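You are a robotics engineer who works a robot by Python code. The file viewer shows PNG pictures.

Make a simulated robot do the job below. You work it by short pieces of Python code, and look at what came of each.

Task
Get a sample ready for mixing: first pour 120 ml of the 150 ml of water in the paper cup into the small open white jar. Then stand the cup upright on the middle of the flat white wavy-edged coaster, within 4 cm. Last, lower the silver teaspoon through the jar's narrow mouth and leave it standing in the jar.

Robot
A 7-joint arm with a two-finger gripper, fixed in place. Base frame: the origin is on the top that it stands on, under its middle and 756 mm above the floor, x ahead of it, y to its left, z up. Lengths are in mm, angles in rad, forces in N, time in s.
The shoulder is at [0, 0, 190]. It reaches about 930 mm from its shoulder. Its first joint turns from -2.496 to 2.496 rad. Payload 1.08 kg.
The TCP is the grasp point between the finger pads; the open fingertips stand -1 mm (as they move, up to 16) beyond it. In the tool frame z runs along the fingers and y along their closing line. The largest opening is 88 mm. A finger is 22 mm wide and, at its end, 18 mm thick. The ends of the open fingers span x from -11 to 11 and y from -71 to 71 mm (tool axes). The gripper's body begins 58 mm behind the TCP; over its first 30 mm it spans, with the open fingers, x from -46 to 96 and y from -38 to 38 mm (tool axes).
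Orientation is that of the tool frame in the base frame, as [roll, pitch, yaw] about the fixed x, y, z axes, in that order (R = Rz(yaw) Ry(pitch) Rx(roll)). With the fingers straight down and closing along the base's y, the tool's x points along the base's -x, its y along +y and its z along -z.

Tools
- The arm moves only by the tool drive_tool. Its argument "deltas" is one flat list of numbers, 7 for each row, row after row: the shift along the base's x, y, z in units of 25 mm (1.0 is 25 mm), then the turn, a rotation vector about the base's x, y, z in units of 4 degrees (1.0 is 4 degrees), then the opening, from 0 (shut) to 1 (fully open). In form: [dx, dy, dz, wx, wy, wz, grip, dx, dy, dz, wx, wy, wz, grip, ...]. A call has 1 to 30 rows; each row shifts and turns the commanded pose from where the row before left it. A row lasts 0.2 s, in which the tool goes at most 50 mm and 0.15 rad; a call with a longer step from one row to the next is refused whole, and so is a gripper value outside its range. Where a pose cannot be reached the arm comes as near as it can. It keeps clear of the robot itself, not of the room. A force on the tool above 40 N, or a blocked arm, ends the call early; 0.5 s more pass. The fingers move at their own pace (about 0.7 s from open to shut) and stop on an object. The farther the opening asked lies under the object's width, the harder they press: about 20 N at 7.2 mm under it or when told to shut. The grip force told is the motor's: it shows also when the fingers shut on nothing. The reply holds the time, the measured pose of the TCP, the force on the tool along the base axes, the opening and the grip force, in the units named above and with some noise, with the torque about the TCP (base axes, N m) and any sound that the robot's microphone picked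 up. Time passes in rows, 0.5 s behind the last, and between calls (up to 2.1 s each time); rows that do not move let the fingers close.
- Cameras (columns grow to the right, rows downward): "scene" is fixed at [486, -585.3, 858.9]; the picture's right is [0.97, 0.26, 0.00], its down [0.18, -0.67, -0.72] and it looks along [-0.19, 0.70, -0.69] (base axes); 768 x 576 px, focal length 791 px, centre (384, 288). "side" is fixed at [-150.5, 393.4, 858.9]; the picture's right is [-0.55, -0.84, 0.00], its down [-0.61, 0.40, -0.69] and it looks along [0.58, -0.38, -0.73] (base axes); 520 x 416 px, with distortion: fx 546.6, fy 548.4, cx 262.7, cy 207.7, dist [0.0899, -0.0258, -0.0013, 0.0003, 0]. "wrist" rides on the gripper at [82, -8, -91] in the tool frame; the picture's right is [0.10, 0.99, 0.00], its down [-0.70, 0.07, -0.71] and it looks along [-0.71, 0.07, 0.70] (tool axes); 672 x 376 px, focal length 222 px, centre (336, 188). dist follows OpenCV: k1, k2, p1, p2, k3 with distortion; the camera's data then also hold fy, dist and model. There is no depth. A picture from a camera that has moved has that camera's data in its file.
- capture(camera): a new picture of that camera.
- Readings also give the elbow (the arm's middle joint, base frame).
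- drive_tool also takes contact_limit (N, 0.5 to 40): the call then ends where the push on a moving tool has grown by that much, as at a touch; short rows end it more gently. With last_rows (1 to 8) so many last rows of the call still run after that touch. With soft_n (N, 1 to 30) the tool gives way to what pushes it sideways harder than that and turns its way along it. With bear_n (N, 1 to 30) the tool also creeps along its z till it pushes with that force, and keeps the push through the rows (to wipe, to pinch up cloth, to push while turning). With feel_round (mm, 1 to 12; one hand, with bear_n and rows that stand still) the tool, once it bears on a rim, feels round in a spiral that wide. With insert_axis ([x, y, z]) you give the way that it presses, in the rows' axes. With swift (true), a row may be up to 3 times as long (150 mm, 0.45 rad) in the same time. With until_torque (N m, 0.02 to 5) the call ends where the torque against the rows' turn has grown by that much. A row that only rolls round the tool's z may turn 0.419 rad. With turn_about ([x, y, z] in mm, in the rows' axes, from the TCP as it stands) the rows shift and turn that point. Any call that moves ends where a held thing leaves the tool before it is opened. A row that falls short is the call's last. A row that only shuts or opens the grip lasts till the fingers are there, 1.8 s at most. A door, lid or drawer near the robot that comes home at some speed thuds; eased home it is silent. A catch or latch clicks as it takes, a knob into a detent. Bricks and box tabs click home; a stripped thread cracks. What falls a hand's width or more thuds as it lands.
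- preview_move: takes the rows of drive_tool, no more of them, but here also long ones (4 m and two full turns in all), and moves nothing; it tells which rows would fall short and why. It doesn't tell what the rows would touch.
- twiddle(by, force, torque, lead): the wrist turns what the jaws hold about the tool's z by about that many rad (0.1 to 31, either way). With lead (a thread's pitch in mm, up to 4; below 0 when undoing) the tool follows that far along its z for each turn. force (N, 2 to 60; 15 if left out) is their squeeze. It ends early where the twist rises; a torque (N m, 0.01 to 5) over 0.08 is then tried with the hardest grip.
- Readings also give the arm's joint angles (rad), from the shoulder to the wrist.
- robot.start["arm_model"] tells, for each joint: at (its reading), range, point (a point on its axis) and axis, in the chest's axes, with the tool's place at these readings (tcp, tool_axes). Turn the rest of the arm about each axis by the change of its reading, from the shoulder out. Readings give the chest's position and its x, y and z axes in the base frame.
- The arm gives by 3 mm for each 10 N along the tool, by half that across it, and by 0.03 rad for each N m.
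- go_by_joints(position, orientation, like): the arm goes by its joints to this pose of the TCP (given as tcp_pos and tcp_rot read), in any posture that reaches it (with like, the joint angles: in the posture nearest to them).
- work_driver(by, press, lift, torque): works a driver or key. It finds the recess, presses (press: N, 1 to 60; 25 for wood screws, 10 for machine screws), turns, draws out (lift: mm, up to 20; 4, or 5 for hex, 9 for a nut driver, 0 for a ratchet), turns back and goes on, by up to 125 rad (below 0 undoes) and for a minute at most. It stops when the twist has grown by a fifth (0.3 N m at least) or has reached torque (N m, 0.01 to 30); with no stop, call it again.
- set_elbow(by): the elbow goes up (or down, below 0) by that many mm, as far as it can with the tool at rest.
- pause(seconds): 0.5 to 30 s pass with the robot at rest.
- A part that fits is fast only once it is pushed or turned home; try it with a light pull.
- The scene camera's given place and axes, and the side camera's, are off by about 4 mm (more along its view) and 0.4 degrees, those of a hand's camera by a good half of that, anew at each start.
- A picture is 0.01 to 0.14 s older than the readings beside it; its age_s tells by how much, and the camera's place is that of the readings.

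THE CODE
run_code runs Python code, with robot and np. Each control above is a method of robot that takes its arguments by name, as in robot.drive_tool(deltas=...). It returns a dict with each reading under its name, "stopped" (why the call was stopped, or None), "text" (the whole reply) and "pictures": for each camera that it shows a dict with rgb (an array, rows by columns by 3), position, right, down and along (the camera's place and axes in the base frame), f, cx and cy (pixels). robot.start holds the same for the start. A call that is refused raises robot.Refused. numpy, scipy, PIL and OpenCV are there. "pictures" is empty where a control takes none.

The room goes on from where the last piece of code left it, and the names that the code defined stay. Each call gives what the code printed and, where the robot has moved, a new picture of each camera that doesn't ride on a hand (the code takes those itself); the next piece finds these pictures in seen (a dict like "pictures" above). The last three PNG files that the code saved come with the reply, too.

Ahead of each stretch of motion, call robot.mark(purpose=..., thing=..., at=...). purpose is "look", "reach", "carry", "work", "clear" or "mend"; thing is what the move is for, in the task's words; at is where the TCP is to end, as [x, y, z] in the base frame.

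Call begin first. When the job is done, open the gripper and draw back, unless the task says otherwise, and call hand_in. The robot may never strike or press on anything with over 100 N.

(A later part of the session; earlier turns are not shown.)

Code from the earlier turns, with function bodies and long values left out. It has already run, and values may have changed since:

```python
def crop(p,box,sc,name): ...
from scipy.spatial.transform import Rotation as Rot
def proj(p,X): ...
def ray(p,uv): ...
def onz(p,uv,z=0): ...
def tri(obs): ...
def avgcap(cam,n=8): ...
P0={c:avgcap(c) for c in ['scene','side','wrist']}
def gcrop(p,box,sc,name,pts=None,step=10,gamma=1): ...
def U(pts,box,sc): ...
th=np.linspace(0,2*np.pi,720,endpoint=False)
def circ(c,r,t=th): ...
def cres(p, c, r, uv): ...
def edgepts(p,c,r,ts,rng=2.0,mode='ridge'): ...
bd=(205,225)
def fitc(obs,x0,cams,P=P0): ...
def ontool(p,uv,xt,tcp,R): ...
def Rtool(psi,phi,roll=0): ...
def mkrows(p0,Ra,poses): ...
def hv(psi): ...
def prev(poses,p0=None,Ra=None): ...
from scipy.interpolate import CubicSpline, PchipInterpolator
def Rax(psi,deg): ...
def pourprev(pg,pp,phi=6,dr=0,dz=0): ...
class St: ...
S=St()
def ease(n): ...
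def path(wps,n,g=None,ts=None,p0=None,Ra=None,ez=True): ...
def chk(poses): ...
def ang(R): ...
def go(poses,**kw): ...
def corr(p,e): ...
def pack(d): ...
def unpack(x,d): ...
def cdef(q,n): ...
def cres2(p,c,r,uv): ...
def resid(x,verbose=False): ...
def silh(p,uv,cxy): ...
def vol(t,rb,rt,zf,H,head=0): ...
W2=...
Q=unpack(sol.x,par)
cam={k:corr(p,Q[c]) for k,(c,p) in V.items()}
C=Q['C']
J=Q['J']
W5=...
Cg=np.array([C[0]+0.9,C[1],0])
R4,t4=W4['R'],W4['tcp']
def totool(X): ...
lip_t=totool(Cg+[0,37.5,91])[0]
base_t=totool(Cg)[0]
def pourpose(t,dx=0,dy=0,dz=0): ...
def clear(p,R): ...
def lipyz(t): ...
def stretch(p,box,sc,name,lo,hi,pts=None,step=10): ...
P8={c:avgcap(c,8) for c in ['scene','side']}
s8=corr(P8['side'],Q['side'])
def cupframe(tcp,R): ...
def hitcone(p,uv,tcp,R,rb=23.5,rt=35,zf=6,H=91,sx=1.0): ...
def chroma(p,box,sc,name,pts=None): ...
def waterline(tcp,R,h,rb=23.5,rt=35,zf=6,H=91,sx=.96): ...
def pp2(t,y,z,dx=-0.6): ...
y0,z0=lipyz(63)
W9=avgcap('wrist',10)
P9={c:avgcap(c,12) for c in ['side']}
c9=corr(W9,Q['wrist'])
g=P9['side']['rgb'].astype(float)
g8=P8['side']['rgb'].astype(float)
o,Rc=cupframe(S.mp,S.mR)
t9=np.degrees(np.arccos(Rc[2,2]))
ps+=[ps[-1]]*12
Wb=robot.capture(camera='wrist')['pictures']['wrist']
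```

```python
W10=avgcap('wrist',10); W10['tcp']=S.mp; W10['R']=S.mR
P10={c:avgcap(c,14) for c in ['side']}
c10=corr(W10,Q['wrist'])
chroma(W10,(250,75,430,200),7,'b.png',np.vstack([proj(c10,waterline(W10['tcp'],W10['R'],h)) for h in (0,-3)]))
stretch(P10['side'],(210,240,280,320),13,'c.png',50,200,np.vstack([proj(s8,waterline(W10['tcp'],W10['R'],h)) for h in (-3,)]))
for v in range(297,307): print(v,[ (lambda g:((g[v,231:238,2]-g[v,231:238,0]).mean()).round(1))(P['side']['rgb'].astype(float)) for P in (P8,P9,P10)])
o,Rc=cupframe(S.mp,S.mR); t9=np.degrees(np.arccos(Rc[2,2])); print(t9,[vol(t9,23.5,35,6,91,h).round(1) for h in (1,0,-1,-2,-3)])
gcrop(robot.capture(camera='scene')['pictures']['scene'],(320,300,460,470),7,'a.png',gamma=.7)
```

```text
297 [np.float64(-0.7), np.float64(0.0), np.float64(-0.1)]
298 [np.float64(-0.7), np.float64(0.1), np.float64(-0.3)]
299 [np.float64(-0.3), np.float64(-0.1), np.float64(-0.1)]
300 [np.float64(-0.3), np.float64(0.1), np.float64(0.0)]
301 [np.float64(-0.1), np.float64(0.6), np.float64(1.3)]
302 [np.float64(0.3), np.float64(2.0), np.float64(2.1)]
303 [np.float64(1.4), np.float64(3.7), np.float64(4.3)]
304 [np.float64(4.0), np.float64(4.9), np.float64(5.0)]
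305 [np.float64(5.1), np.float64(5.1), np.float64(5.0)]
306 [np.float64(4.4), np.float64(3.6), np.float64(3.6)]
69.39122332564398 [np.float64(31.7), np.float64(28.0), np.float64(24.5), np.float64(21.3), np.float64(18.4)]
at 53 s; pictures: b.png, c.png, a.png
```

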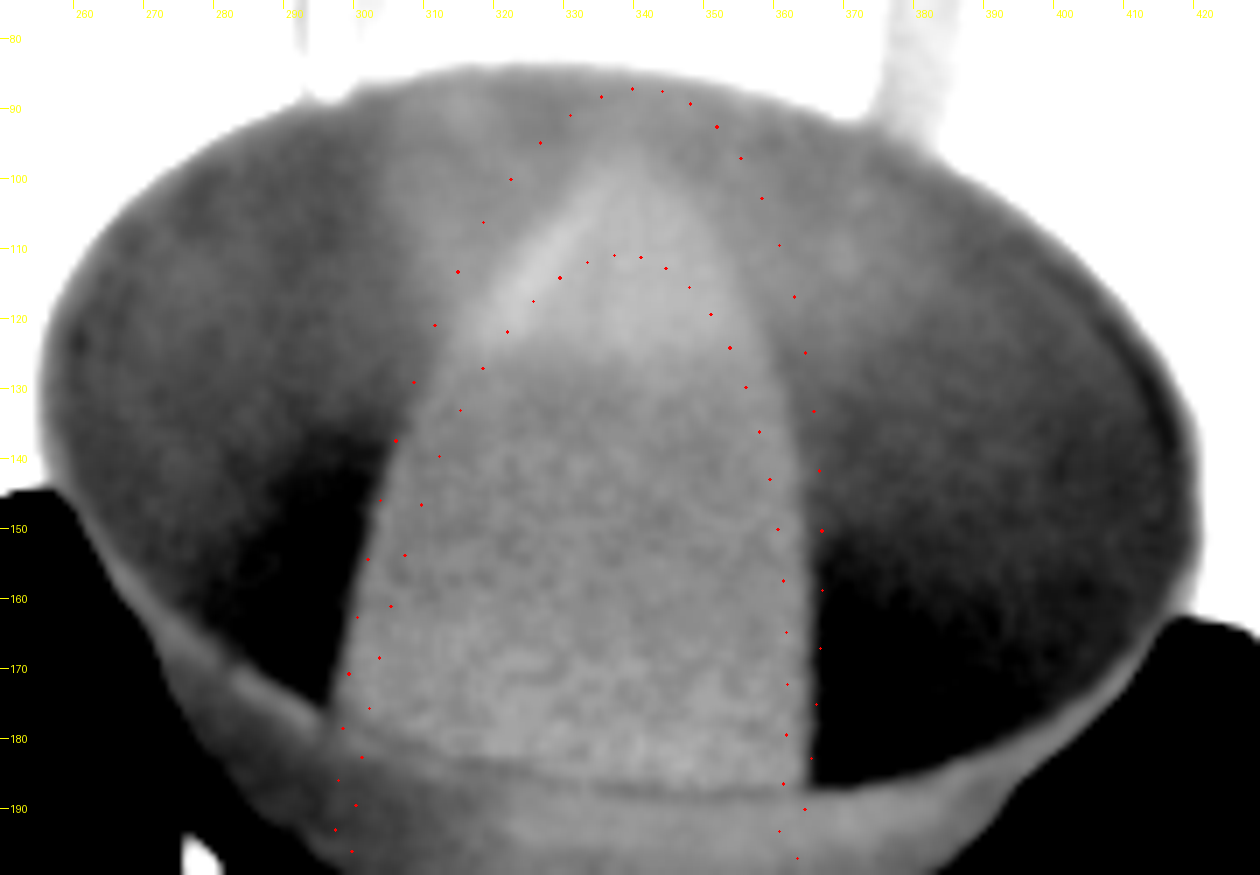

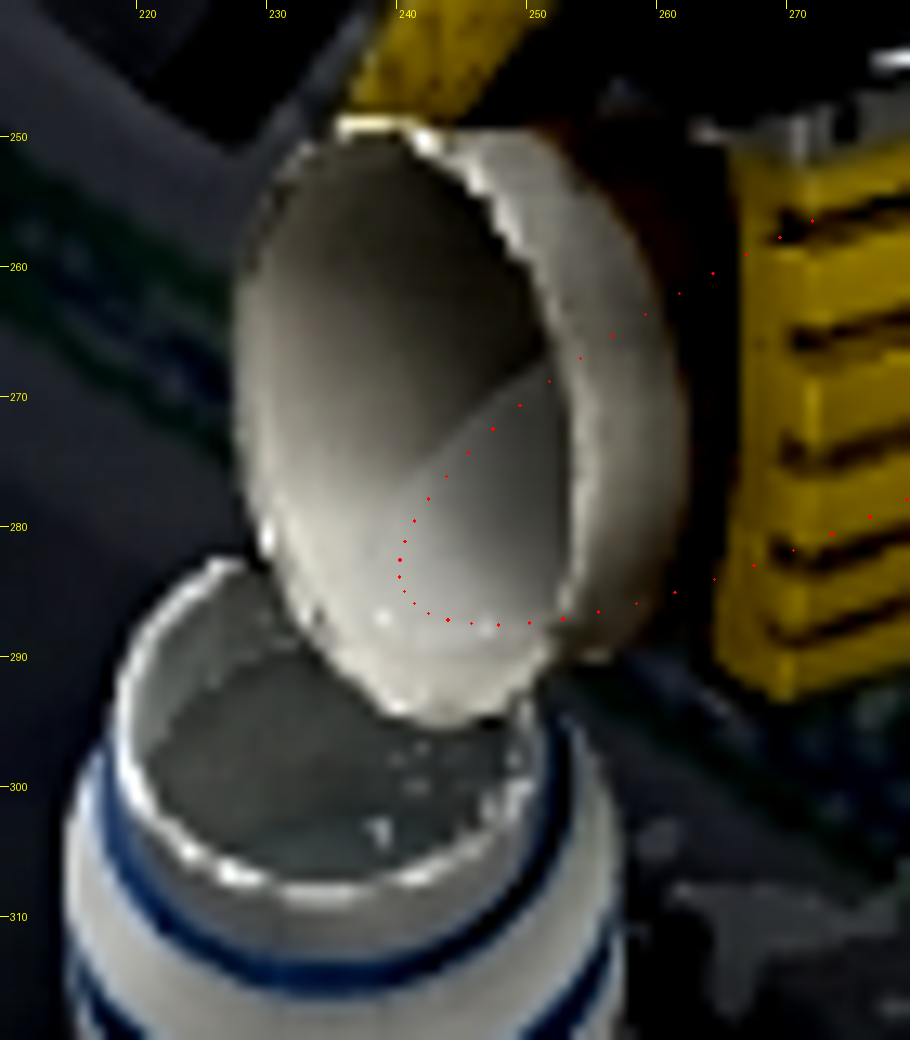

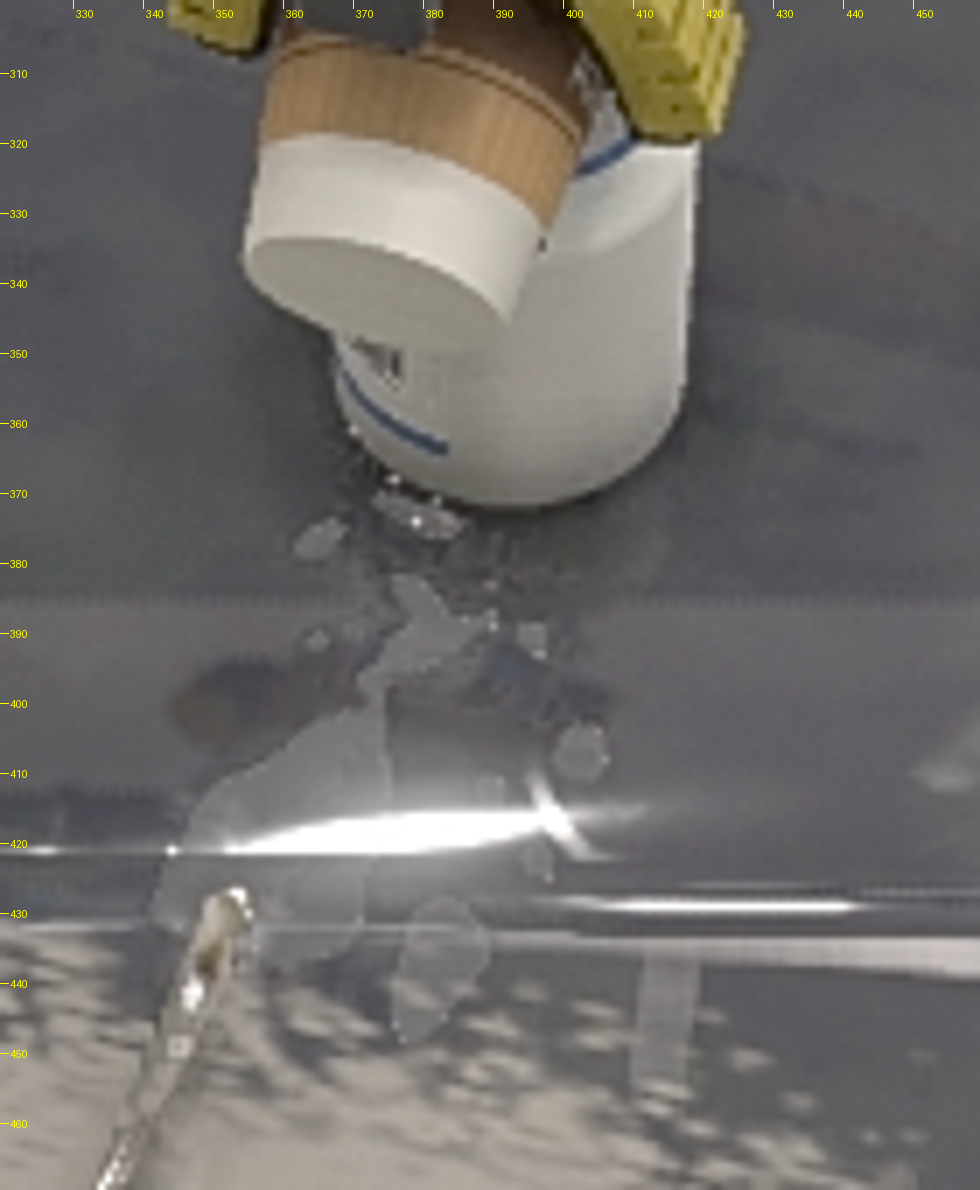

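```python
print('monitor corner',tri([(cam['sc'],(684,312)),(cam['w1'],(538,47))]))
print('stand corner',onz(cam['w1'],(541,87),5),onz(cam['w1'],(592,135),5))
COA=np.array([*Q['coa'][:2],0]); print(COA,onz(cam['sc'],(620,394),3),onz(cam['sc'],(620,394),6))
def cuppose(c,psi,zb):
    R=Rtool(psi,4.85); return np.array([c[0],c[1],zb])-R@base_t,R
pa,Ra=cuppose(COA,28,24)
ps1=[(*pp2(69.4-u*19.4,150-9*u,124.6+10*u),S.g) for u in [0.08,0.27,0.5,0.75,1.0]]
wp=[pp2(30,130,146),(np.array([350,68,135.]),Rtool(80,15)),(np.array([450,90,122.]),Rtool(55,5)),(np.array([580,140,98.]),Rtool(33,4.85)),(pa,Ra)]
Ps=np.array([ps1[-1][0]]+[w[0] for w in wp]); Rs=Rot.from_matrix([ps1[-1][1]]+[w[1] for w in wp]); ts=[0,4.5,9,14,19.5,25]
ang_=np.array([ang(R) for R in Rs.as_matrix()])
u=np.arange(1,26)
P_=PchipInterpolator(ts+[27],np.vstack([Ps,Ps[-1]]))(u); A_=PchipInterpolator(ts+[27],np.vstack([ang_,ang_[-1]]))(u)
ps=ps1+[(P_[i],Rtool(A_[i,0],A_[i,1]),S.g) for i in range(25)]
print([float(round(clear(p,R),1)) for p,R,g in ps])
print(np.c_[P_,A_].round(0))
pd,Rd=cuppose(COA,28,2)
chk(ps)
print(prev([(p,R,g) for p,R,g in ps[4::3]]+[(pa,Ra,1),(pd,Rd,1),(pd-70*hv(28)+[0,0,30],Rtool(28,10),1)],S.p,S.R)['text'])
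```

```text
monitor corner (array([687.28338243, 244.50515148, 101.24441796]), [array([-1.7, -3.3]), array([1.4, 2.8])])
stand corner [829.47935336 337.27844017   5.        ] [831.05448885 172.79030026   5.        ]
[630.17420321 158.09759052   0.        ] [629.2436442  157.24150864   3.        ] [628.74521315 154.64375578   6.        ]
[7.8, 8.0, 8.2, 8.6, 9.2, 9.1, 9.5, 10.5, 12.1, 14.3, 17.6, 22.0, 27.8, 34.0, 39.1, 47.1, 59.0, 74.5, 91.7, 111.4, 134.3, 158.5, 181.4, 200.4, 213.0, 224.7, 235.5, 244.4, 250.4, 252.7]
[[305.  88. 139.  90.  51.   0.]
 [305.  85. 137.  90.  46.   0.]
 [305.  83. 135.  90.  42.   0.]
 [305.  81. 135.  90.  37.   0.]
 [306.  78. 134.  90.  33.   0.]
 [312.  75. 135.  88.  28.   0.]
 [323.  72. 135.  86.  23.   0.]
 [336.  69. 135.  83.  18.   0.]
 [350.  68. 135.  80.  15.   0.]
 [365.  69. 134.  76.  12.   0.]
 [384.  73. 132.  71.  10.   0.]
 [406.  78. 129.  66.   7.   0.]
 [428.  84. 125.  60.   6.   0.]
 [450.  90. 122.  55.   5.   0.]
 [474.  98. 118.  50.   5.   0.]
 [501. 107. 114.  45.   5.   0.]
 [528. 118. 109.  41.   5.   0.]
 [552. 129. 104.  37.   5.   0.]
 [572. 137. 100.  34.   5.   0.]
 [587. 143.  96.  32.   5.   0.]
 [599. 147.  92.  31.   5.   0.]
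 [611. 152.  87.  30.   5.   0.]
 [621. 156.  83.  29.   5.   0.]
 [627. 158.  81.  28.   5.   0.]
 [629. 159.  80.  28.   5.   0.]]
rows 30 max mm 29.5 max deg 6.0
every row is in reach
every row is in reach
at 53 s; pictures: scene, side
```

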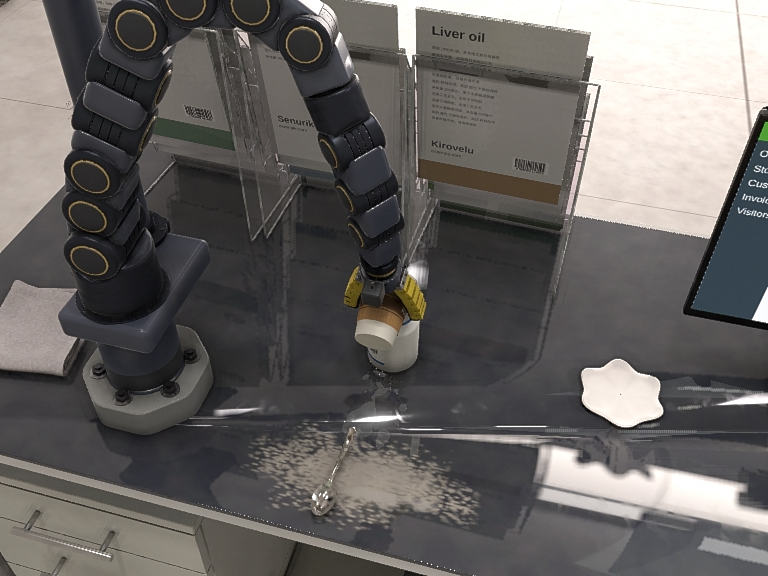

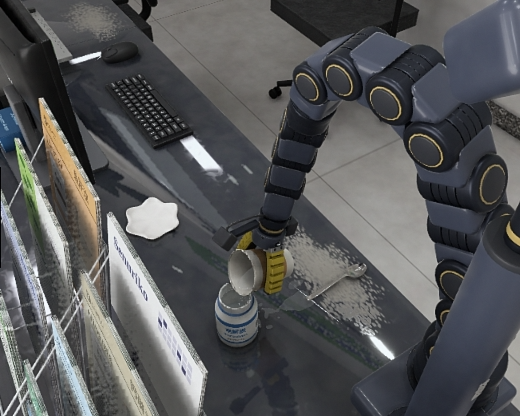

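```python
robot.mark(purpose='carry',thing='paper cup',at=pa.tolist())
go(ps)
W11=avgcap('wrist',8); W11['tcp']=S.mp; W11['R']=S.mR
c11=corr(W11,Q['wrist'])
gcrop(W11,(160,40,500,330),4,'a.png',step=20,gamma=.7,pts=np.vstack([proj(c11,circ([*COA[:2],6],50,th[::10])),proj(c11,circ([*Cg[:2],0],25,th[::10])@R4@S.mR.T+S.mp-t4@R4@S.mR.T)]))
P11={c:avgcap(c,10) for c in ['side','scene']}
gcrop(P11['scene'],(540,290,700,440),7,'b.png',gamma=.8)
gcrop(P11['side'],(110,160,220,260),9,'c.png',gamma=.8)
```

```text
clock: 59.0
tcp_pos: [630.3, 158.3, 81.3]
tcp_rot: [3.117, -1.489, 0.519]
contact_force: [-0.3, 0.0, -0.7]
ft_torque: [0.01, -0.01, -0.02]
finger_gap: 60.5
gripper_force: 7.1
joint angles: [-0.646, 0.524, 0.414, 0.29, 2.402, 0.393, 0.271]
elbow: [349.5, 57.6, 262.5]
joints allow a turn about the tool's z of: [2.793, -3.665]
chest position: [0.9, 0.2, 274.6]
chest axes: [[1.0, 0.0, 0.0], [0.0, 1.0, 0.0], [0.0, 0.0, 1.0]]
err mm [ 0.8 -0.7  1.6] err deg [-0.02 -0.2   0.33] psi/phi/roll [28.33  4.69  0.12]
at 59 s; pictures: scene, side, a.png, b.png, c.png
```

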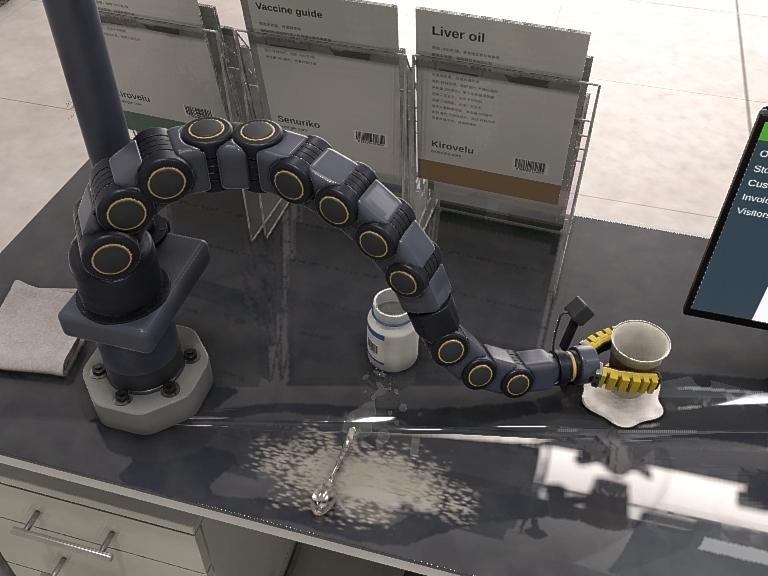

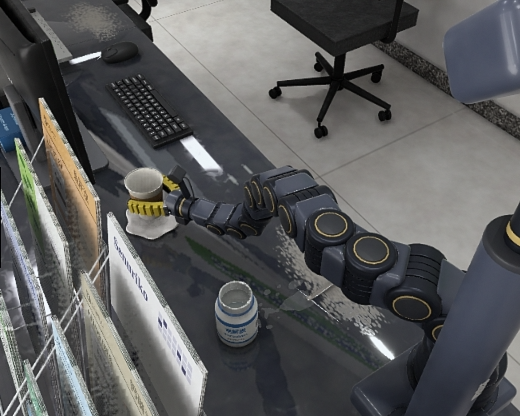

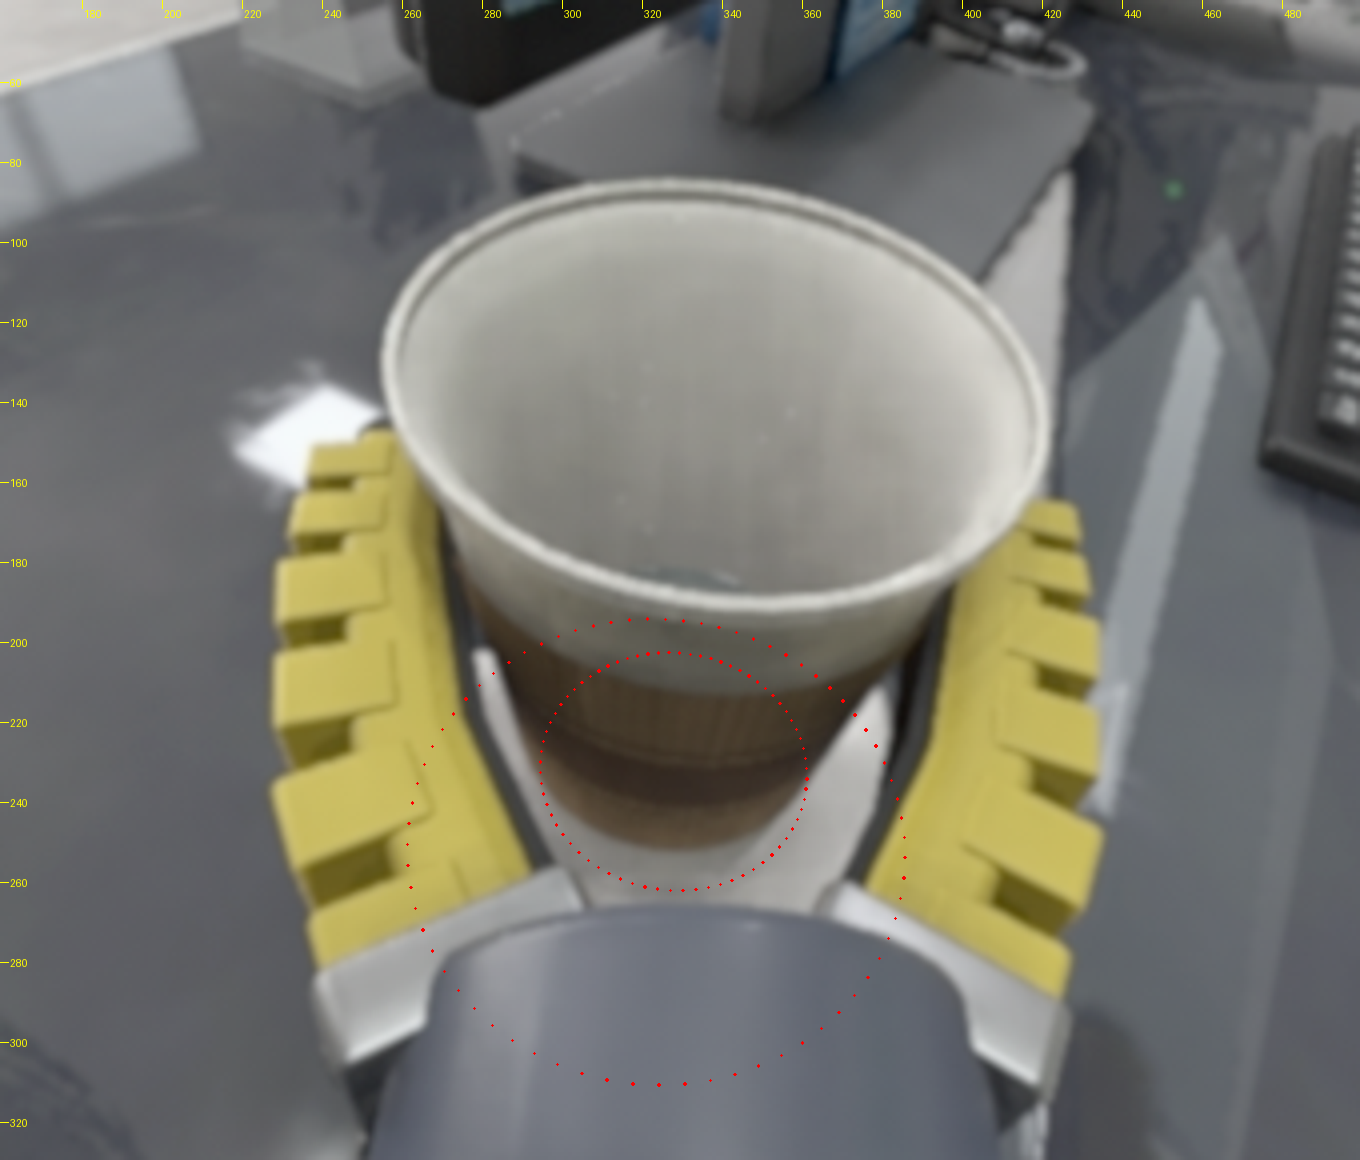

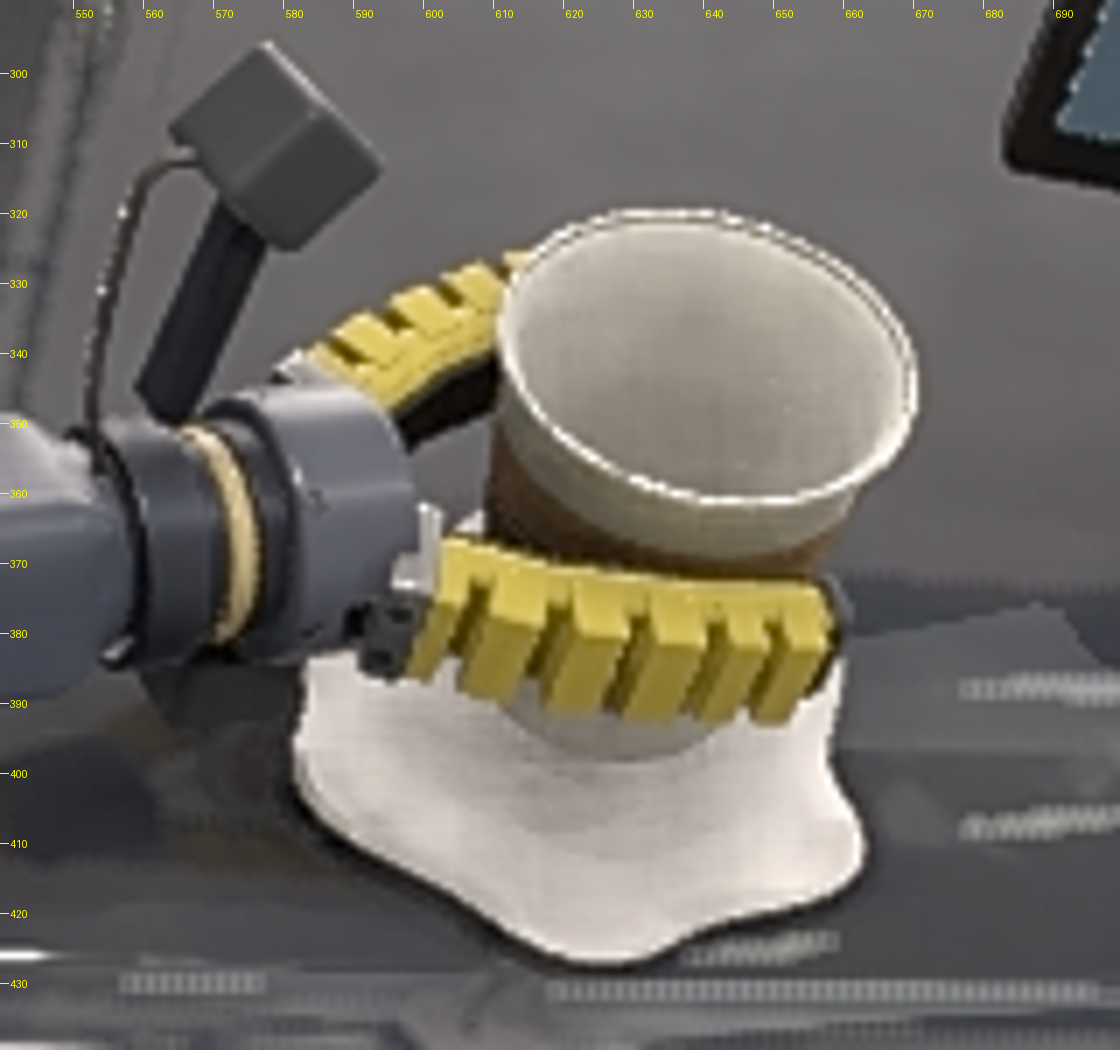

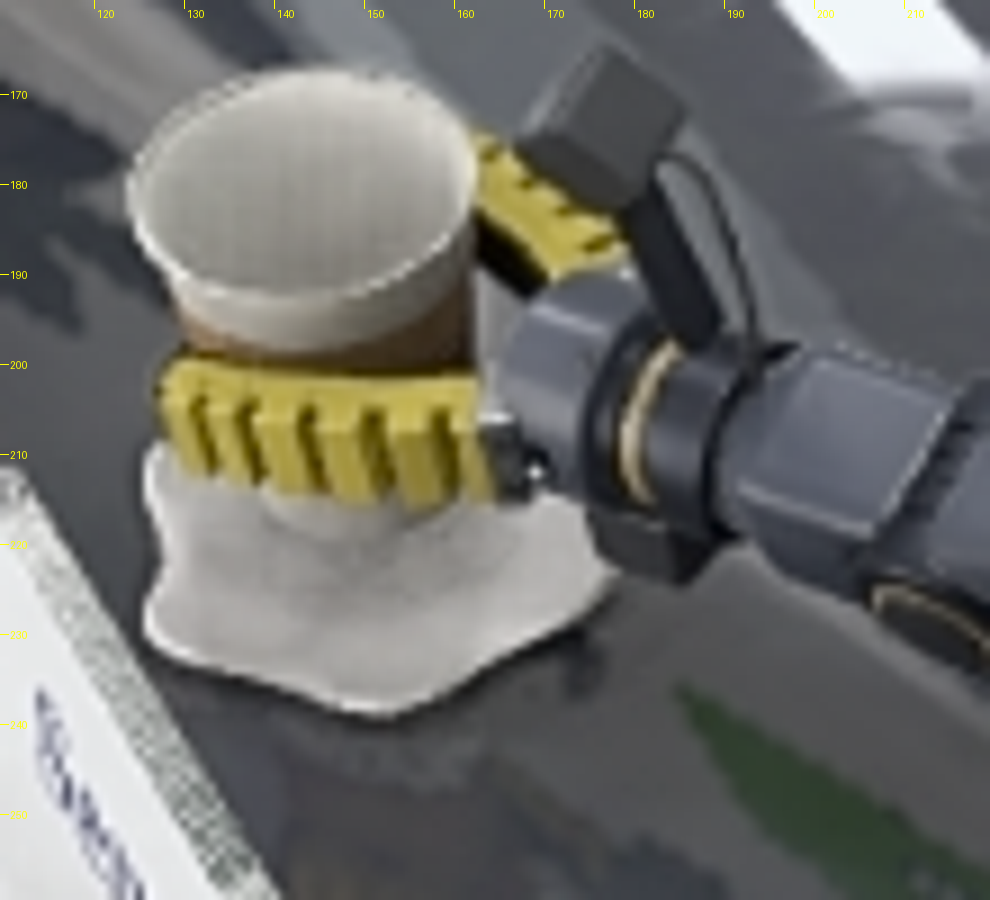

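```python
c5=corr(W5,Q['wrist'])
a,_=hitcone(c5,U([(680,509)],(160,0),4)[0],W5['tcp'],W5['R'],sx=.96)
b,_=hitcone(c11,U([(680,567)],(160,40),4)[0],W11['tcp'],W11['R'],sx=.96)
print(a,b)
for rb,rt in [(23.5,35),(23,34.2),(24.5,34.5)]:
    a,_=hitcone(c5,U([(680,509)],(160,0),4)[0],W5['tcp'],W5['R'],rb=rb,rt=rt,sx=.96)
    b,_=hitcone(c11,U([(680,567)],(160,40),4)[0],W11['tcp'],W11['R'],rb=rb,rt=rt,sx=.96)
    rr=lambda z: rb+(rt-rb)*(z-6)/85
    print(rb,rt,a[2].round(1),b[2].round(1),'left cup ml',np.pi/3*(a[2]-b[2])*(rr(a[2])**2+rr(a[2])*rr(b[2])+rr(b[2])**2)/1000)
sc11=corr(P11['scene'],Q['scene']); o,Rc=cupframe(S.mp,S.mR); print(o)
gcrop(P11['scene'],(570,310,680,440),8,'b.png',gamma=.8,pts=np.vstack([proj(sc11,circ(o,25,th[::15])),proj(sc11,circ(o+[0,0,90.5],38,th[::15]))]))
```

```text
[-3.8847311  31.60060092 67.78124822] [-2.02124998 26.02717182 25.30752029]
23.5 35 67.8 25.3 left cup ml 112.47331447028674
23 34.2 68.2 25.9 left cup ml 107.79202783579447
24.5 34.5 67.8 24.7 left cup ml 116.24269545458728
[631.20139167 157.4094835   25.59884487]
at 59 s; pictures: b.png
```

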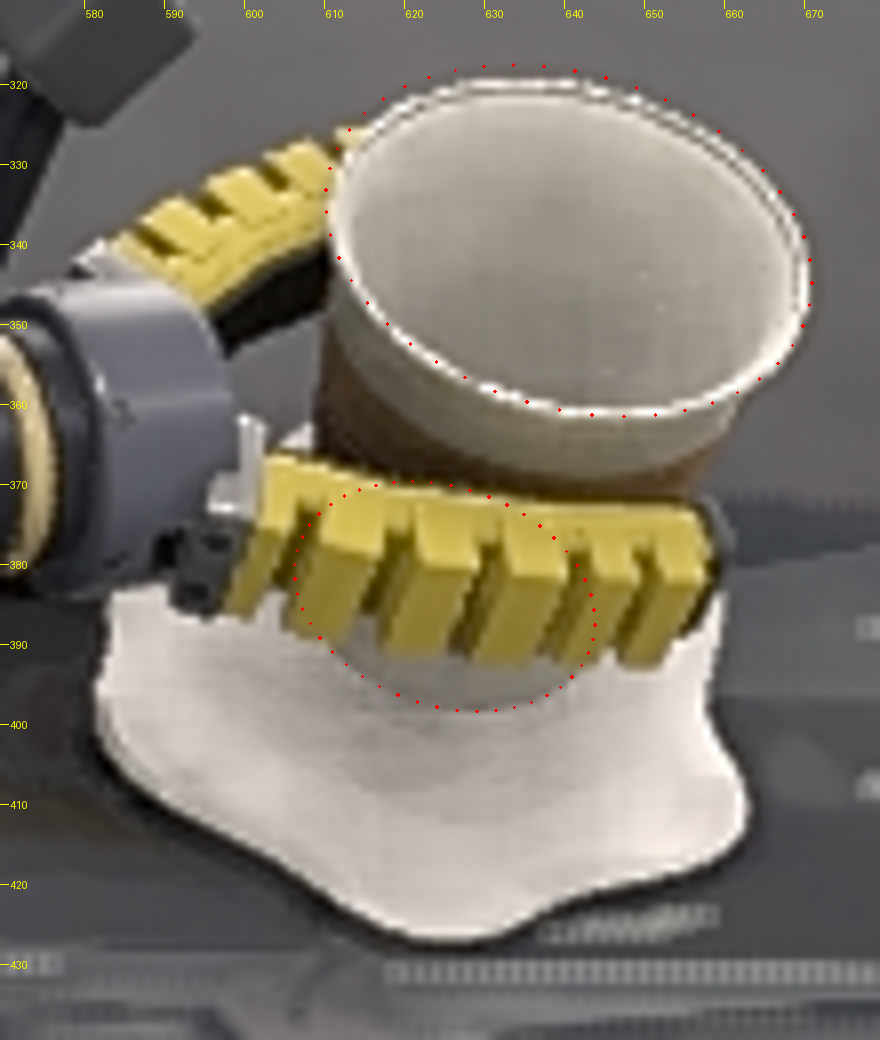

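```python
def refr(p,uv,zw,n=1.333):
    d=ray(p,uv); X=p['position']+d*(zw-p['position'][2])/d[2]
    h=d[:2]/n; return X,np.r_[h,-np.sqrt(1-h@h)]
def floorfit(p,uvs,cxy,zw,r,n=1.333):
    out=[]
    for uv in uvs:
        X,d=refr(p,uv,zw,n); a=X[:2]-cxy; A=d[:2]@d[:2];B=2*a@d[:2];Cc=a@a-r*r; t=(-B+np.sqrt(max(B*B-4*A*Cc,0)))/(2*A); out.append((X+t*d)[2])
    return np.round(out,1)
fs=U([(440,562),(370,578),(520,572),(575,598)],(375,350),12)
fw=U([(330,488),(420,455),(470,380),(478,320)],(400,55),14)
fd=U([(655,368),(610,378),(710,380)],bd,10)
f5=U([(675,722),(635,727),(730,735)],(160,0),4)
o5,_=cupframe(W5['tcp'],W5['R'])
for r in [22,23,24,25,26]:
    print(r,'sc',floorfit(cam['sc'],fs,C,68.7,r),'w0',floorfit(cam['w0'],fw,C,68.7,r),'sd',floorfit(cam['sd'],fd,C,68.7,r),'w5',floorfit(c5,f5,o5[:2],o5[2]+68.7,r)-o5[2].round(1))
stretch(P0['wrist'],(400,55,465,120),14,'a.png',60,170)
stretch(W2,(245,65,425,185),8,'b.png',80,220)
stretch(W11,(290,165,370,205),16,'c.png',80,200)
```

```text
22 sc [10.4 10.6  9.6  8.4] w0 [ 7.1 13.8 11.7  6.8] sd [8.8 8.5 7.3] w5 [7.8 7.5 7.4]
23 sc [8.5 8.4 7.6 6.2] w0 [ 4.1 11.3  8.7  2.9] sd [6.9 6.4 5.2] w5 [6.1 5.6 5.6]
24 sc [6.6 6.3 5.7 4.1] w0 [ 1.2  8.7  5.8 -0.9] sd [4.9 4.3 3.1] w5 [4.3 3.8 3.8]
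25 sc [4.7 4.1 3.7 1.9] w0 [-1.7  6.1  2.8 -4.5] sd [3.  2.1 1.1] w5 [2.6 1.9 2. ]
26 sc [ 2.7  2.   1.8 -0.2] w0 [-4.6  3.6 -0.1 -8. ] sd [ 1.1  0.  -1. ] w5 [0.9 0.1 0.3]
at 59 s; pictures: a.png, b.png, c.png
```

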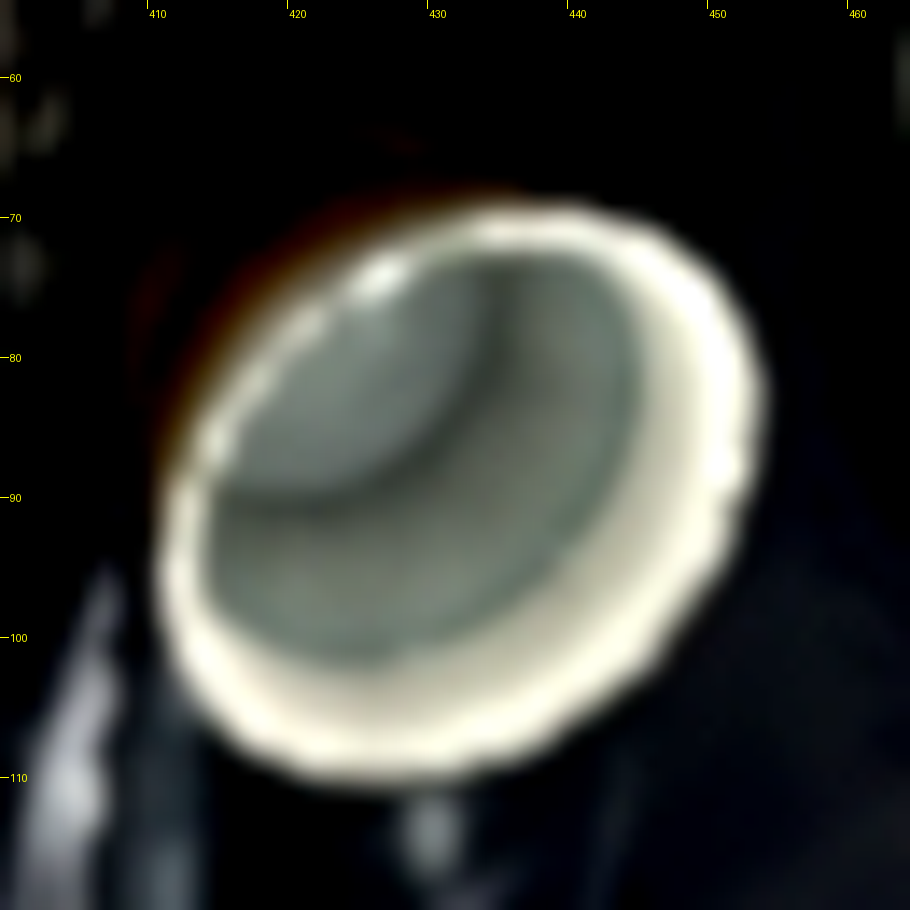

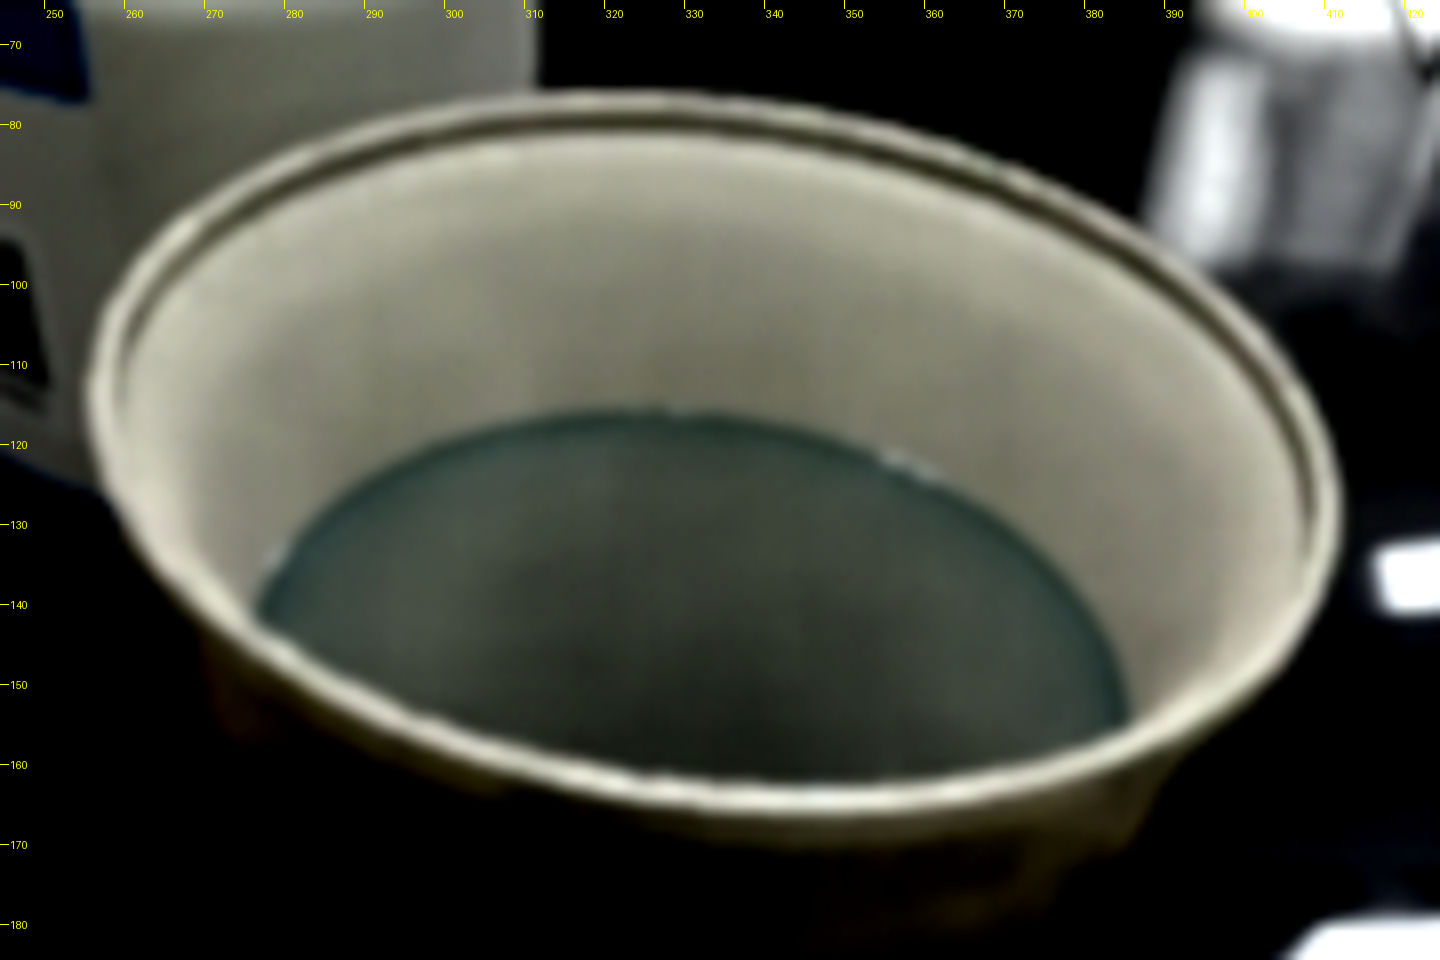

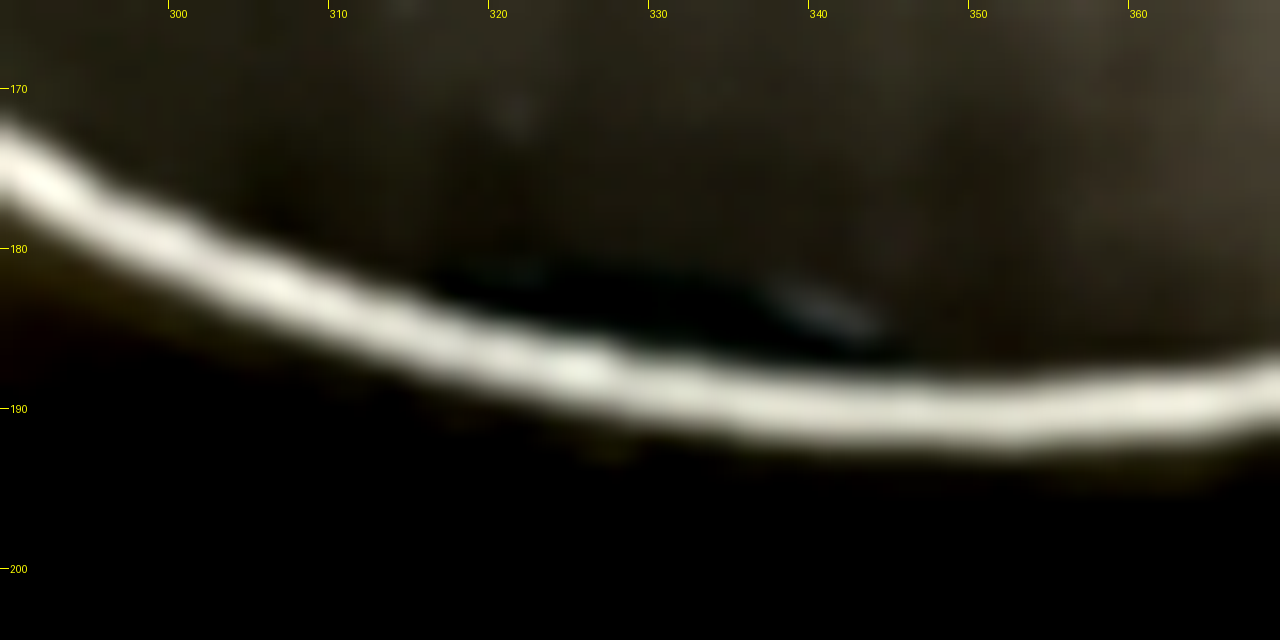

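```python
wp=[(S.p,S.R),(np.array([580,140,98.]),Rtool(33,4.85)),(np.array([450,90,122.]),Rtool(55,5)),(np.array([350,68,135.]),Rtool(80,15)),pp2(30,131,147),pp2(47,143,139),pp2(60,150,130.5)]
ts=[0,5.5,11,16,20.5,24.5,29]
Ps=np.array([w[0] for w in wp]); ang_=np.array([ang(w[1]) for w in wp]); u=np.arange(1,30)
P_=PchipInterpolator([-2]+ts+[31],np.vstack([Ps[0],Ps,Ps[-1]]))(u); A_=PchipInterpolator([-2]+ts+[31],np.vstack([ang_[0],ang_,ang_[-1]]))(u)
ps=[(P_[i],Rtool(A_[i,0],A_[i,1]),S.g) for i in range(29)]
print([float(round(clear(p,R),1)) for p,R,g in ps])
ps2=[(*pp2(60+12*u,150,np.interp(60+12*u,[60,63,68.4,72],[130.5,128.5,125.2,123.3])),S.g) for u in [.08,.2,.33,.45,.56,.66,.75,.83,.9,.95,.985,1]]
print([float(round(clear(p,R),1)) for p,R,g in ps2])
if chk(ps) and 'every' in prev(ps[1::2]+ps2[::3]+ps2[-1:],S.p,S.R)['text']:
    robot.mark(purpose='mend',thing='paper cup',at=ps[-1][0].tolist())
    go(ps)
    L=S.mp+S.mR@lip_t; print('lip',L)
    Wc=robot.capture(camera='wrist')['pictures']['wrist']; cc=corr(Wc,Q['wrist'])
    gcrop(Wc,(220,0,460,220),5,'a.png',step=20,pts=np.vstack([proj(cc,circ([*J,109.4],26.4,th[::10])),proj(cc,L)]))
```

```text
[250.4, 244.4, 235.5, 224.7, 213.0, 200.4, 181.4, 158.5, 134.3, 111.4, 91.7, 74.5, 59.0, 47.0, 39.1, 34.0, 27.8, 21.9, 17.4, 14.1, 11.9, 10.7, 10.2, 10.1, 9.4, 8.7, 8.0, 7.6, 7.5]
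[7.5, 7.5, 7.6, 7.7, 7.7, 7.8, 7.8, 7.9, 8.0, 8.0, 8.1, 8.1]
rows 29 max mm 29.5 max deg 6.0
every row is in reach
clock: 65.2
tcp_pos: [305.5, 99.6, 145.1]
tcp_rot: [-3.138, -0.442, 1.568]
contact_force: [-0.1, 0.2, -0.2]
ft_torque: [0.01, 0.0, -0.01]
finger_gap: 60.5
gripper_force: 6.0
joint angles: [0.01, 0.164, -0.066, 0.586, 1.159, 0.204, 0.553]
elbow: [255.8, 16.7, 516.7]
joints allow a turn about the tool's z of: [2.443, -5.236]
chest position: [0.9, 0.2, 274.6]
chest axes: [[1.0, 0.0, 0.0], [0.0, 1.0, 0.0], [0.0, 0.0, 1.0]]
err mm [ 0.7 -1.  -0.5] err deg [ 0.32  0.19 -0.07] psi/phi/roll [89.93 64.68 -0.19]
lip [307.0080934  149.06426022 130.24228443]
at 65 s; pictures: scene, side, a.png
```

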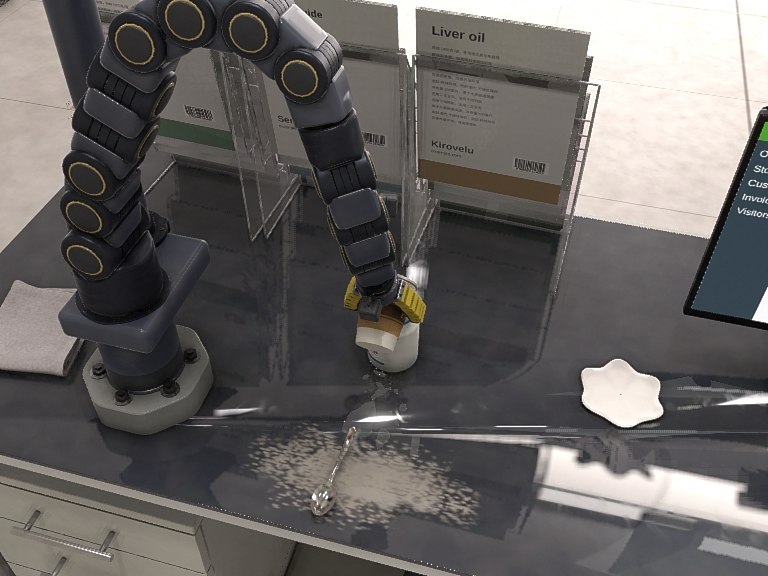

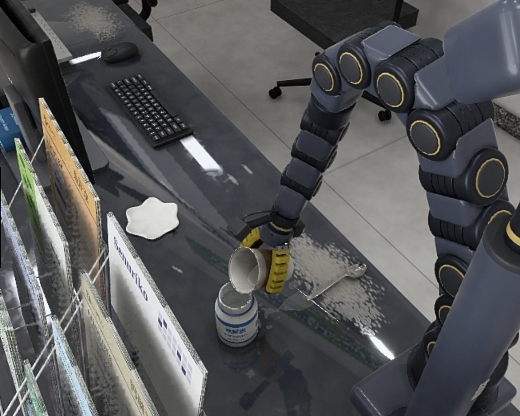

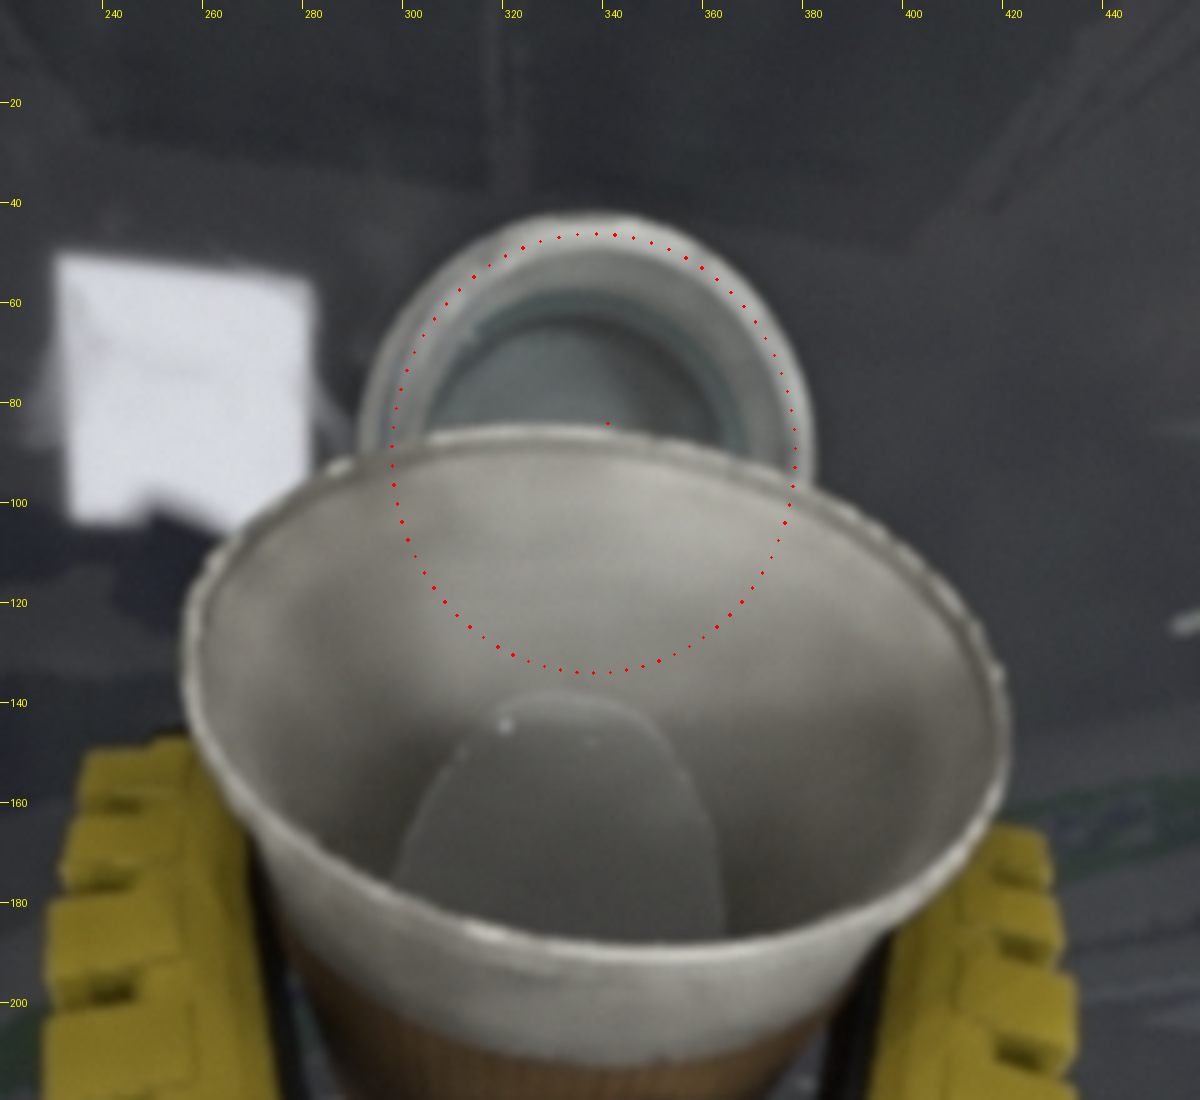

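```python
ps2=[(*pp2(60+11.9*u,150,np.interp(60+11.9*u,[60,63,68.4,72],[130.5,128.5,125.2,123.3])),S.g) for u in [.08,.2,.33,.45,.56,.66,.75,.83,.9,.95,.985,1]]
ps2+=[ps2[-1]]*12
robot.mark(purpose='work',thing='paper cup',at=ps2[-1][0].tolist())
go(ps2)
W12=avgcap('wrist',5); W12['tcp']=S.mp; W12['R']=S.mR
P12={c:avgcap(c,10) for c in ['side']}
c12=corr(W12,Q['wrist'])
gcrop(W12,(220,20,460,220),5,'a.png',step=20)
chroma(W12,(250,75,430,200),7,'b.png',np.vstack([proj(c12,waterline(W12['tcp'],W12['R'],h)) for h in (0,-3)]))
for v in range(297,307): print(v,[ float((lambda g:((g[v,231:238,2]-g[v,231:238,0]).mean()).round(1))(P['side']['rgb'].astype(float))) for P in (P8,P9,P10,P11,P12)])
o,Rc=cupframe(S.mp,S.mR); t9=np.degrees(np.arccos(Rc[2,2])); print(t9,[vol(t9,23.5,35,6,91,h).round(1) for h in (2.3,1,0,-1,-2,-3)])
```

```text
clock: 70.4
tcp_pos: [305.9, 104.3, 149.7]
tcp_rot: [-3.138, -0.232, 1.566]
contact_force: [0.7, -0.1, -0.1]
mean force: [-0.08, 0.04, -0.19]
ft_torque: [0.03, -0.02, 0.0]
finger_gap: 60.5
gripper_force: 6.6
joint angles: [-0.12, 0.145, -0.216, 0.576, 1.197, 0.22, 0.815]
elbow: [231.2, 88.5, 522.1]
joints allow a turn about the tool's z of: [2.269, -5.585]
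chest position: [0.9, 0.2, 274.6]
chest axes: [[1.0, 0.0, 0.0], [0.0, 1.0, 0.0], [0.0, 0.0, 1.0]]
err mm [ 1.1 -0.5  1.4] err deg [ 0.19  0.2  -0.23] psi/phi/roll [89.77 76.71 -0.2 ]
297 [-0.7, 0.0, -0.1, -1.0, -0.1]
298 [-0.7, 0.1, -0.3, -1.1, -0.3]
299 [-0.3, -0.1, -0.1, -0.9, -0.1]
300 [-0.3, 0.1, 0.0, -0.3, 0.1]
301 [-0.1, 0.6, 1.3, 1.4, 1.6]
302 [0.3, 2.0, 2.1, 3.9, 3.1]
303 [1.4, 3.7, 4.3, 5.9, 4.9]
304 [4.0, 4.9, 5.0, 6.0, 5.0]
305 [5.1, 5.1, 5.0, 5.1, 4.3]
306 [4.4, 3.6, 3.6, 3.6, 3.3]
71.85420714897234 [np.float64(28.5), np.float64(23.8), np.float64(20.4), np.float64(17.3), np.float64(14.5), np.float64(12.0)]
at 70 s; pictures: scene, side, a.png, b.png
```

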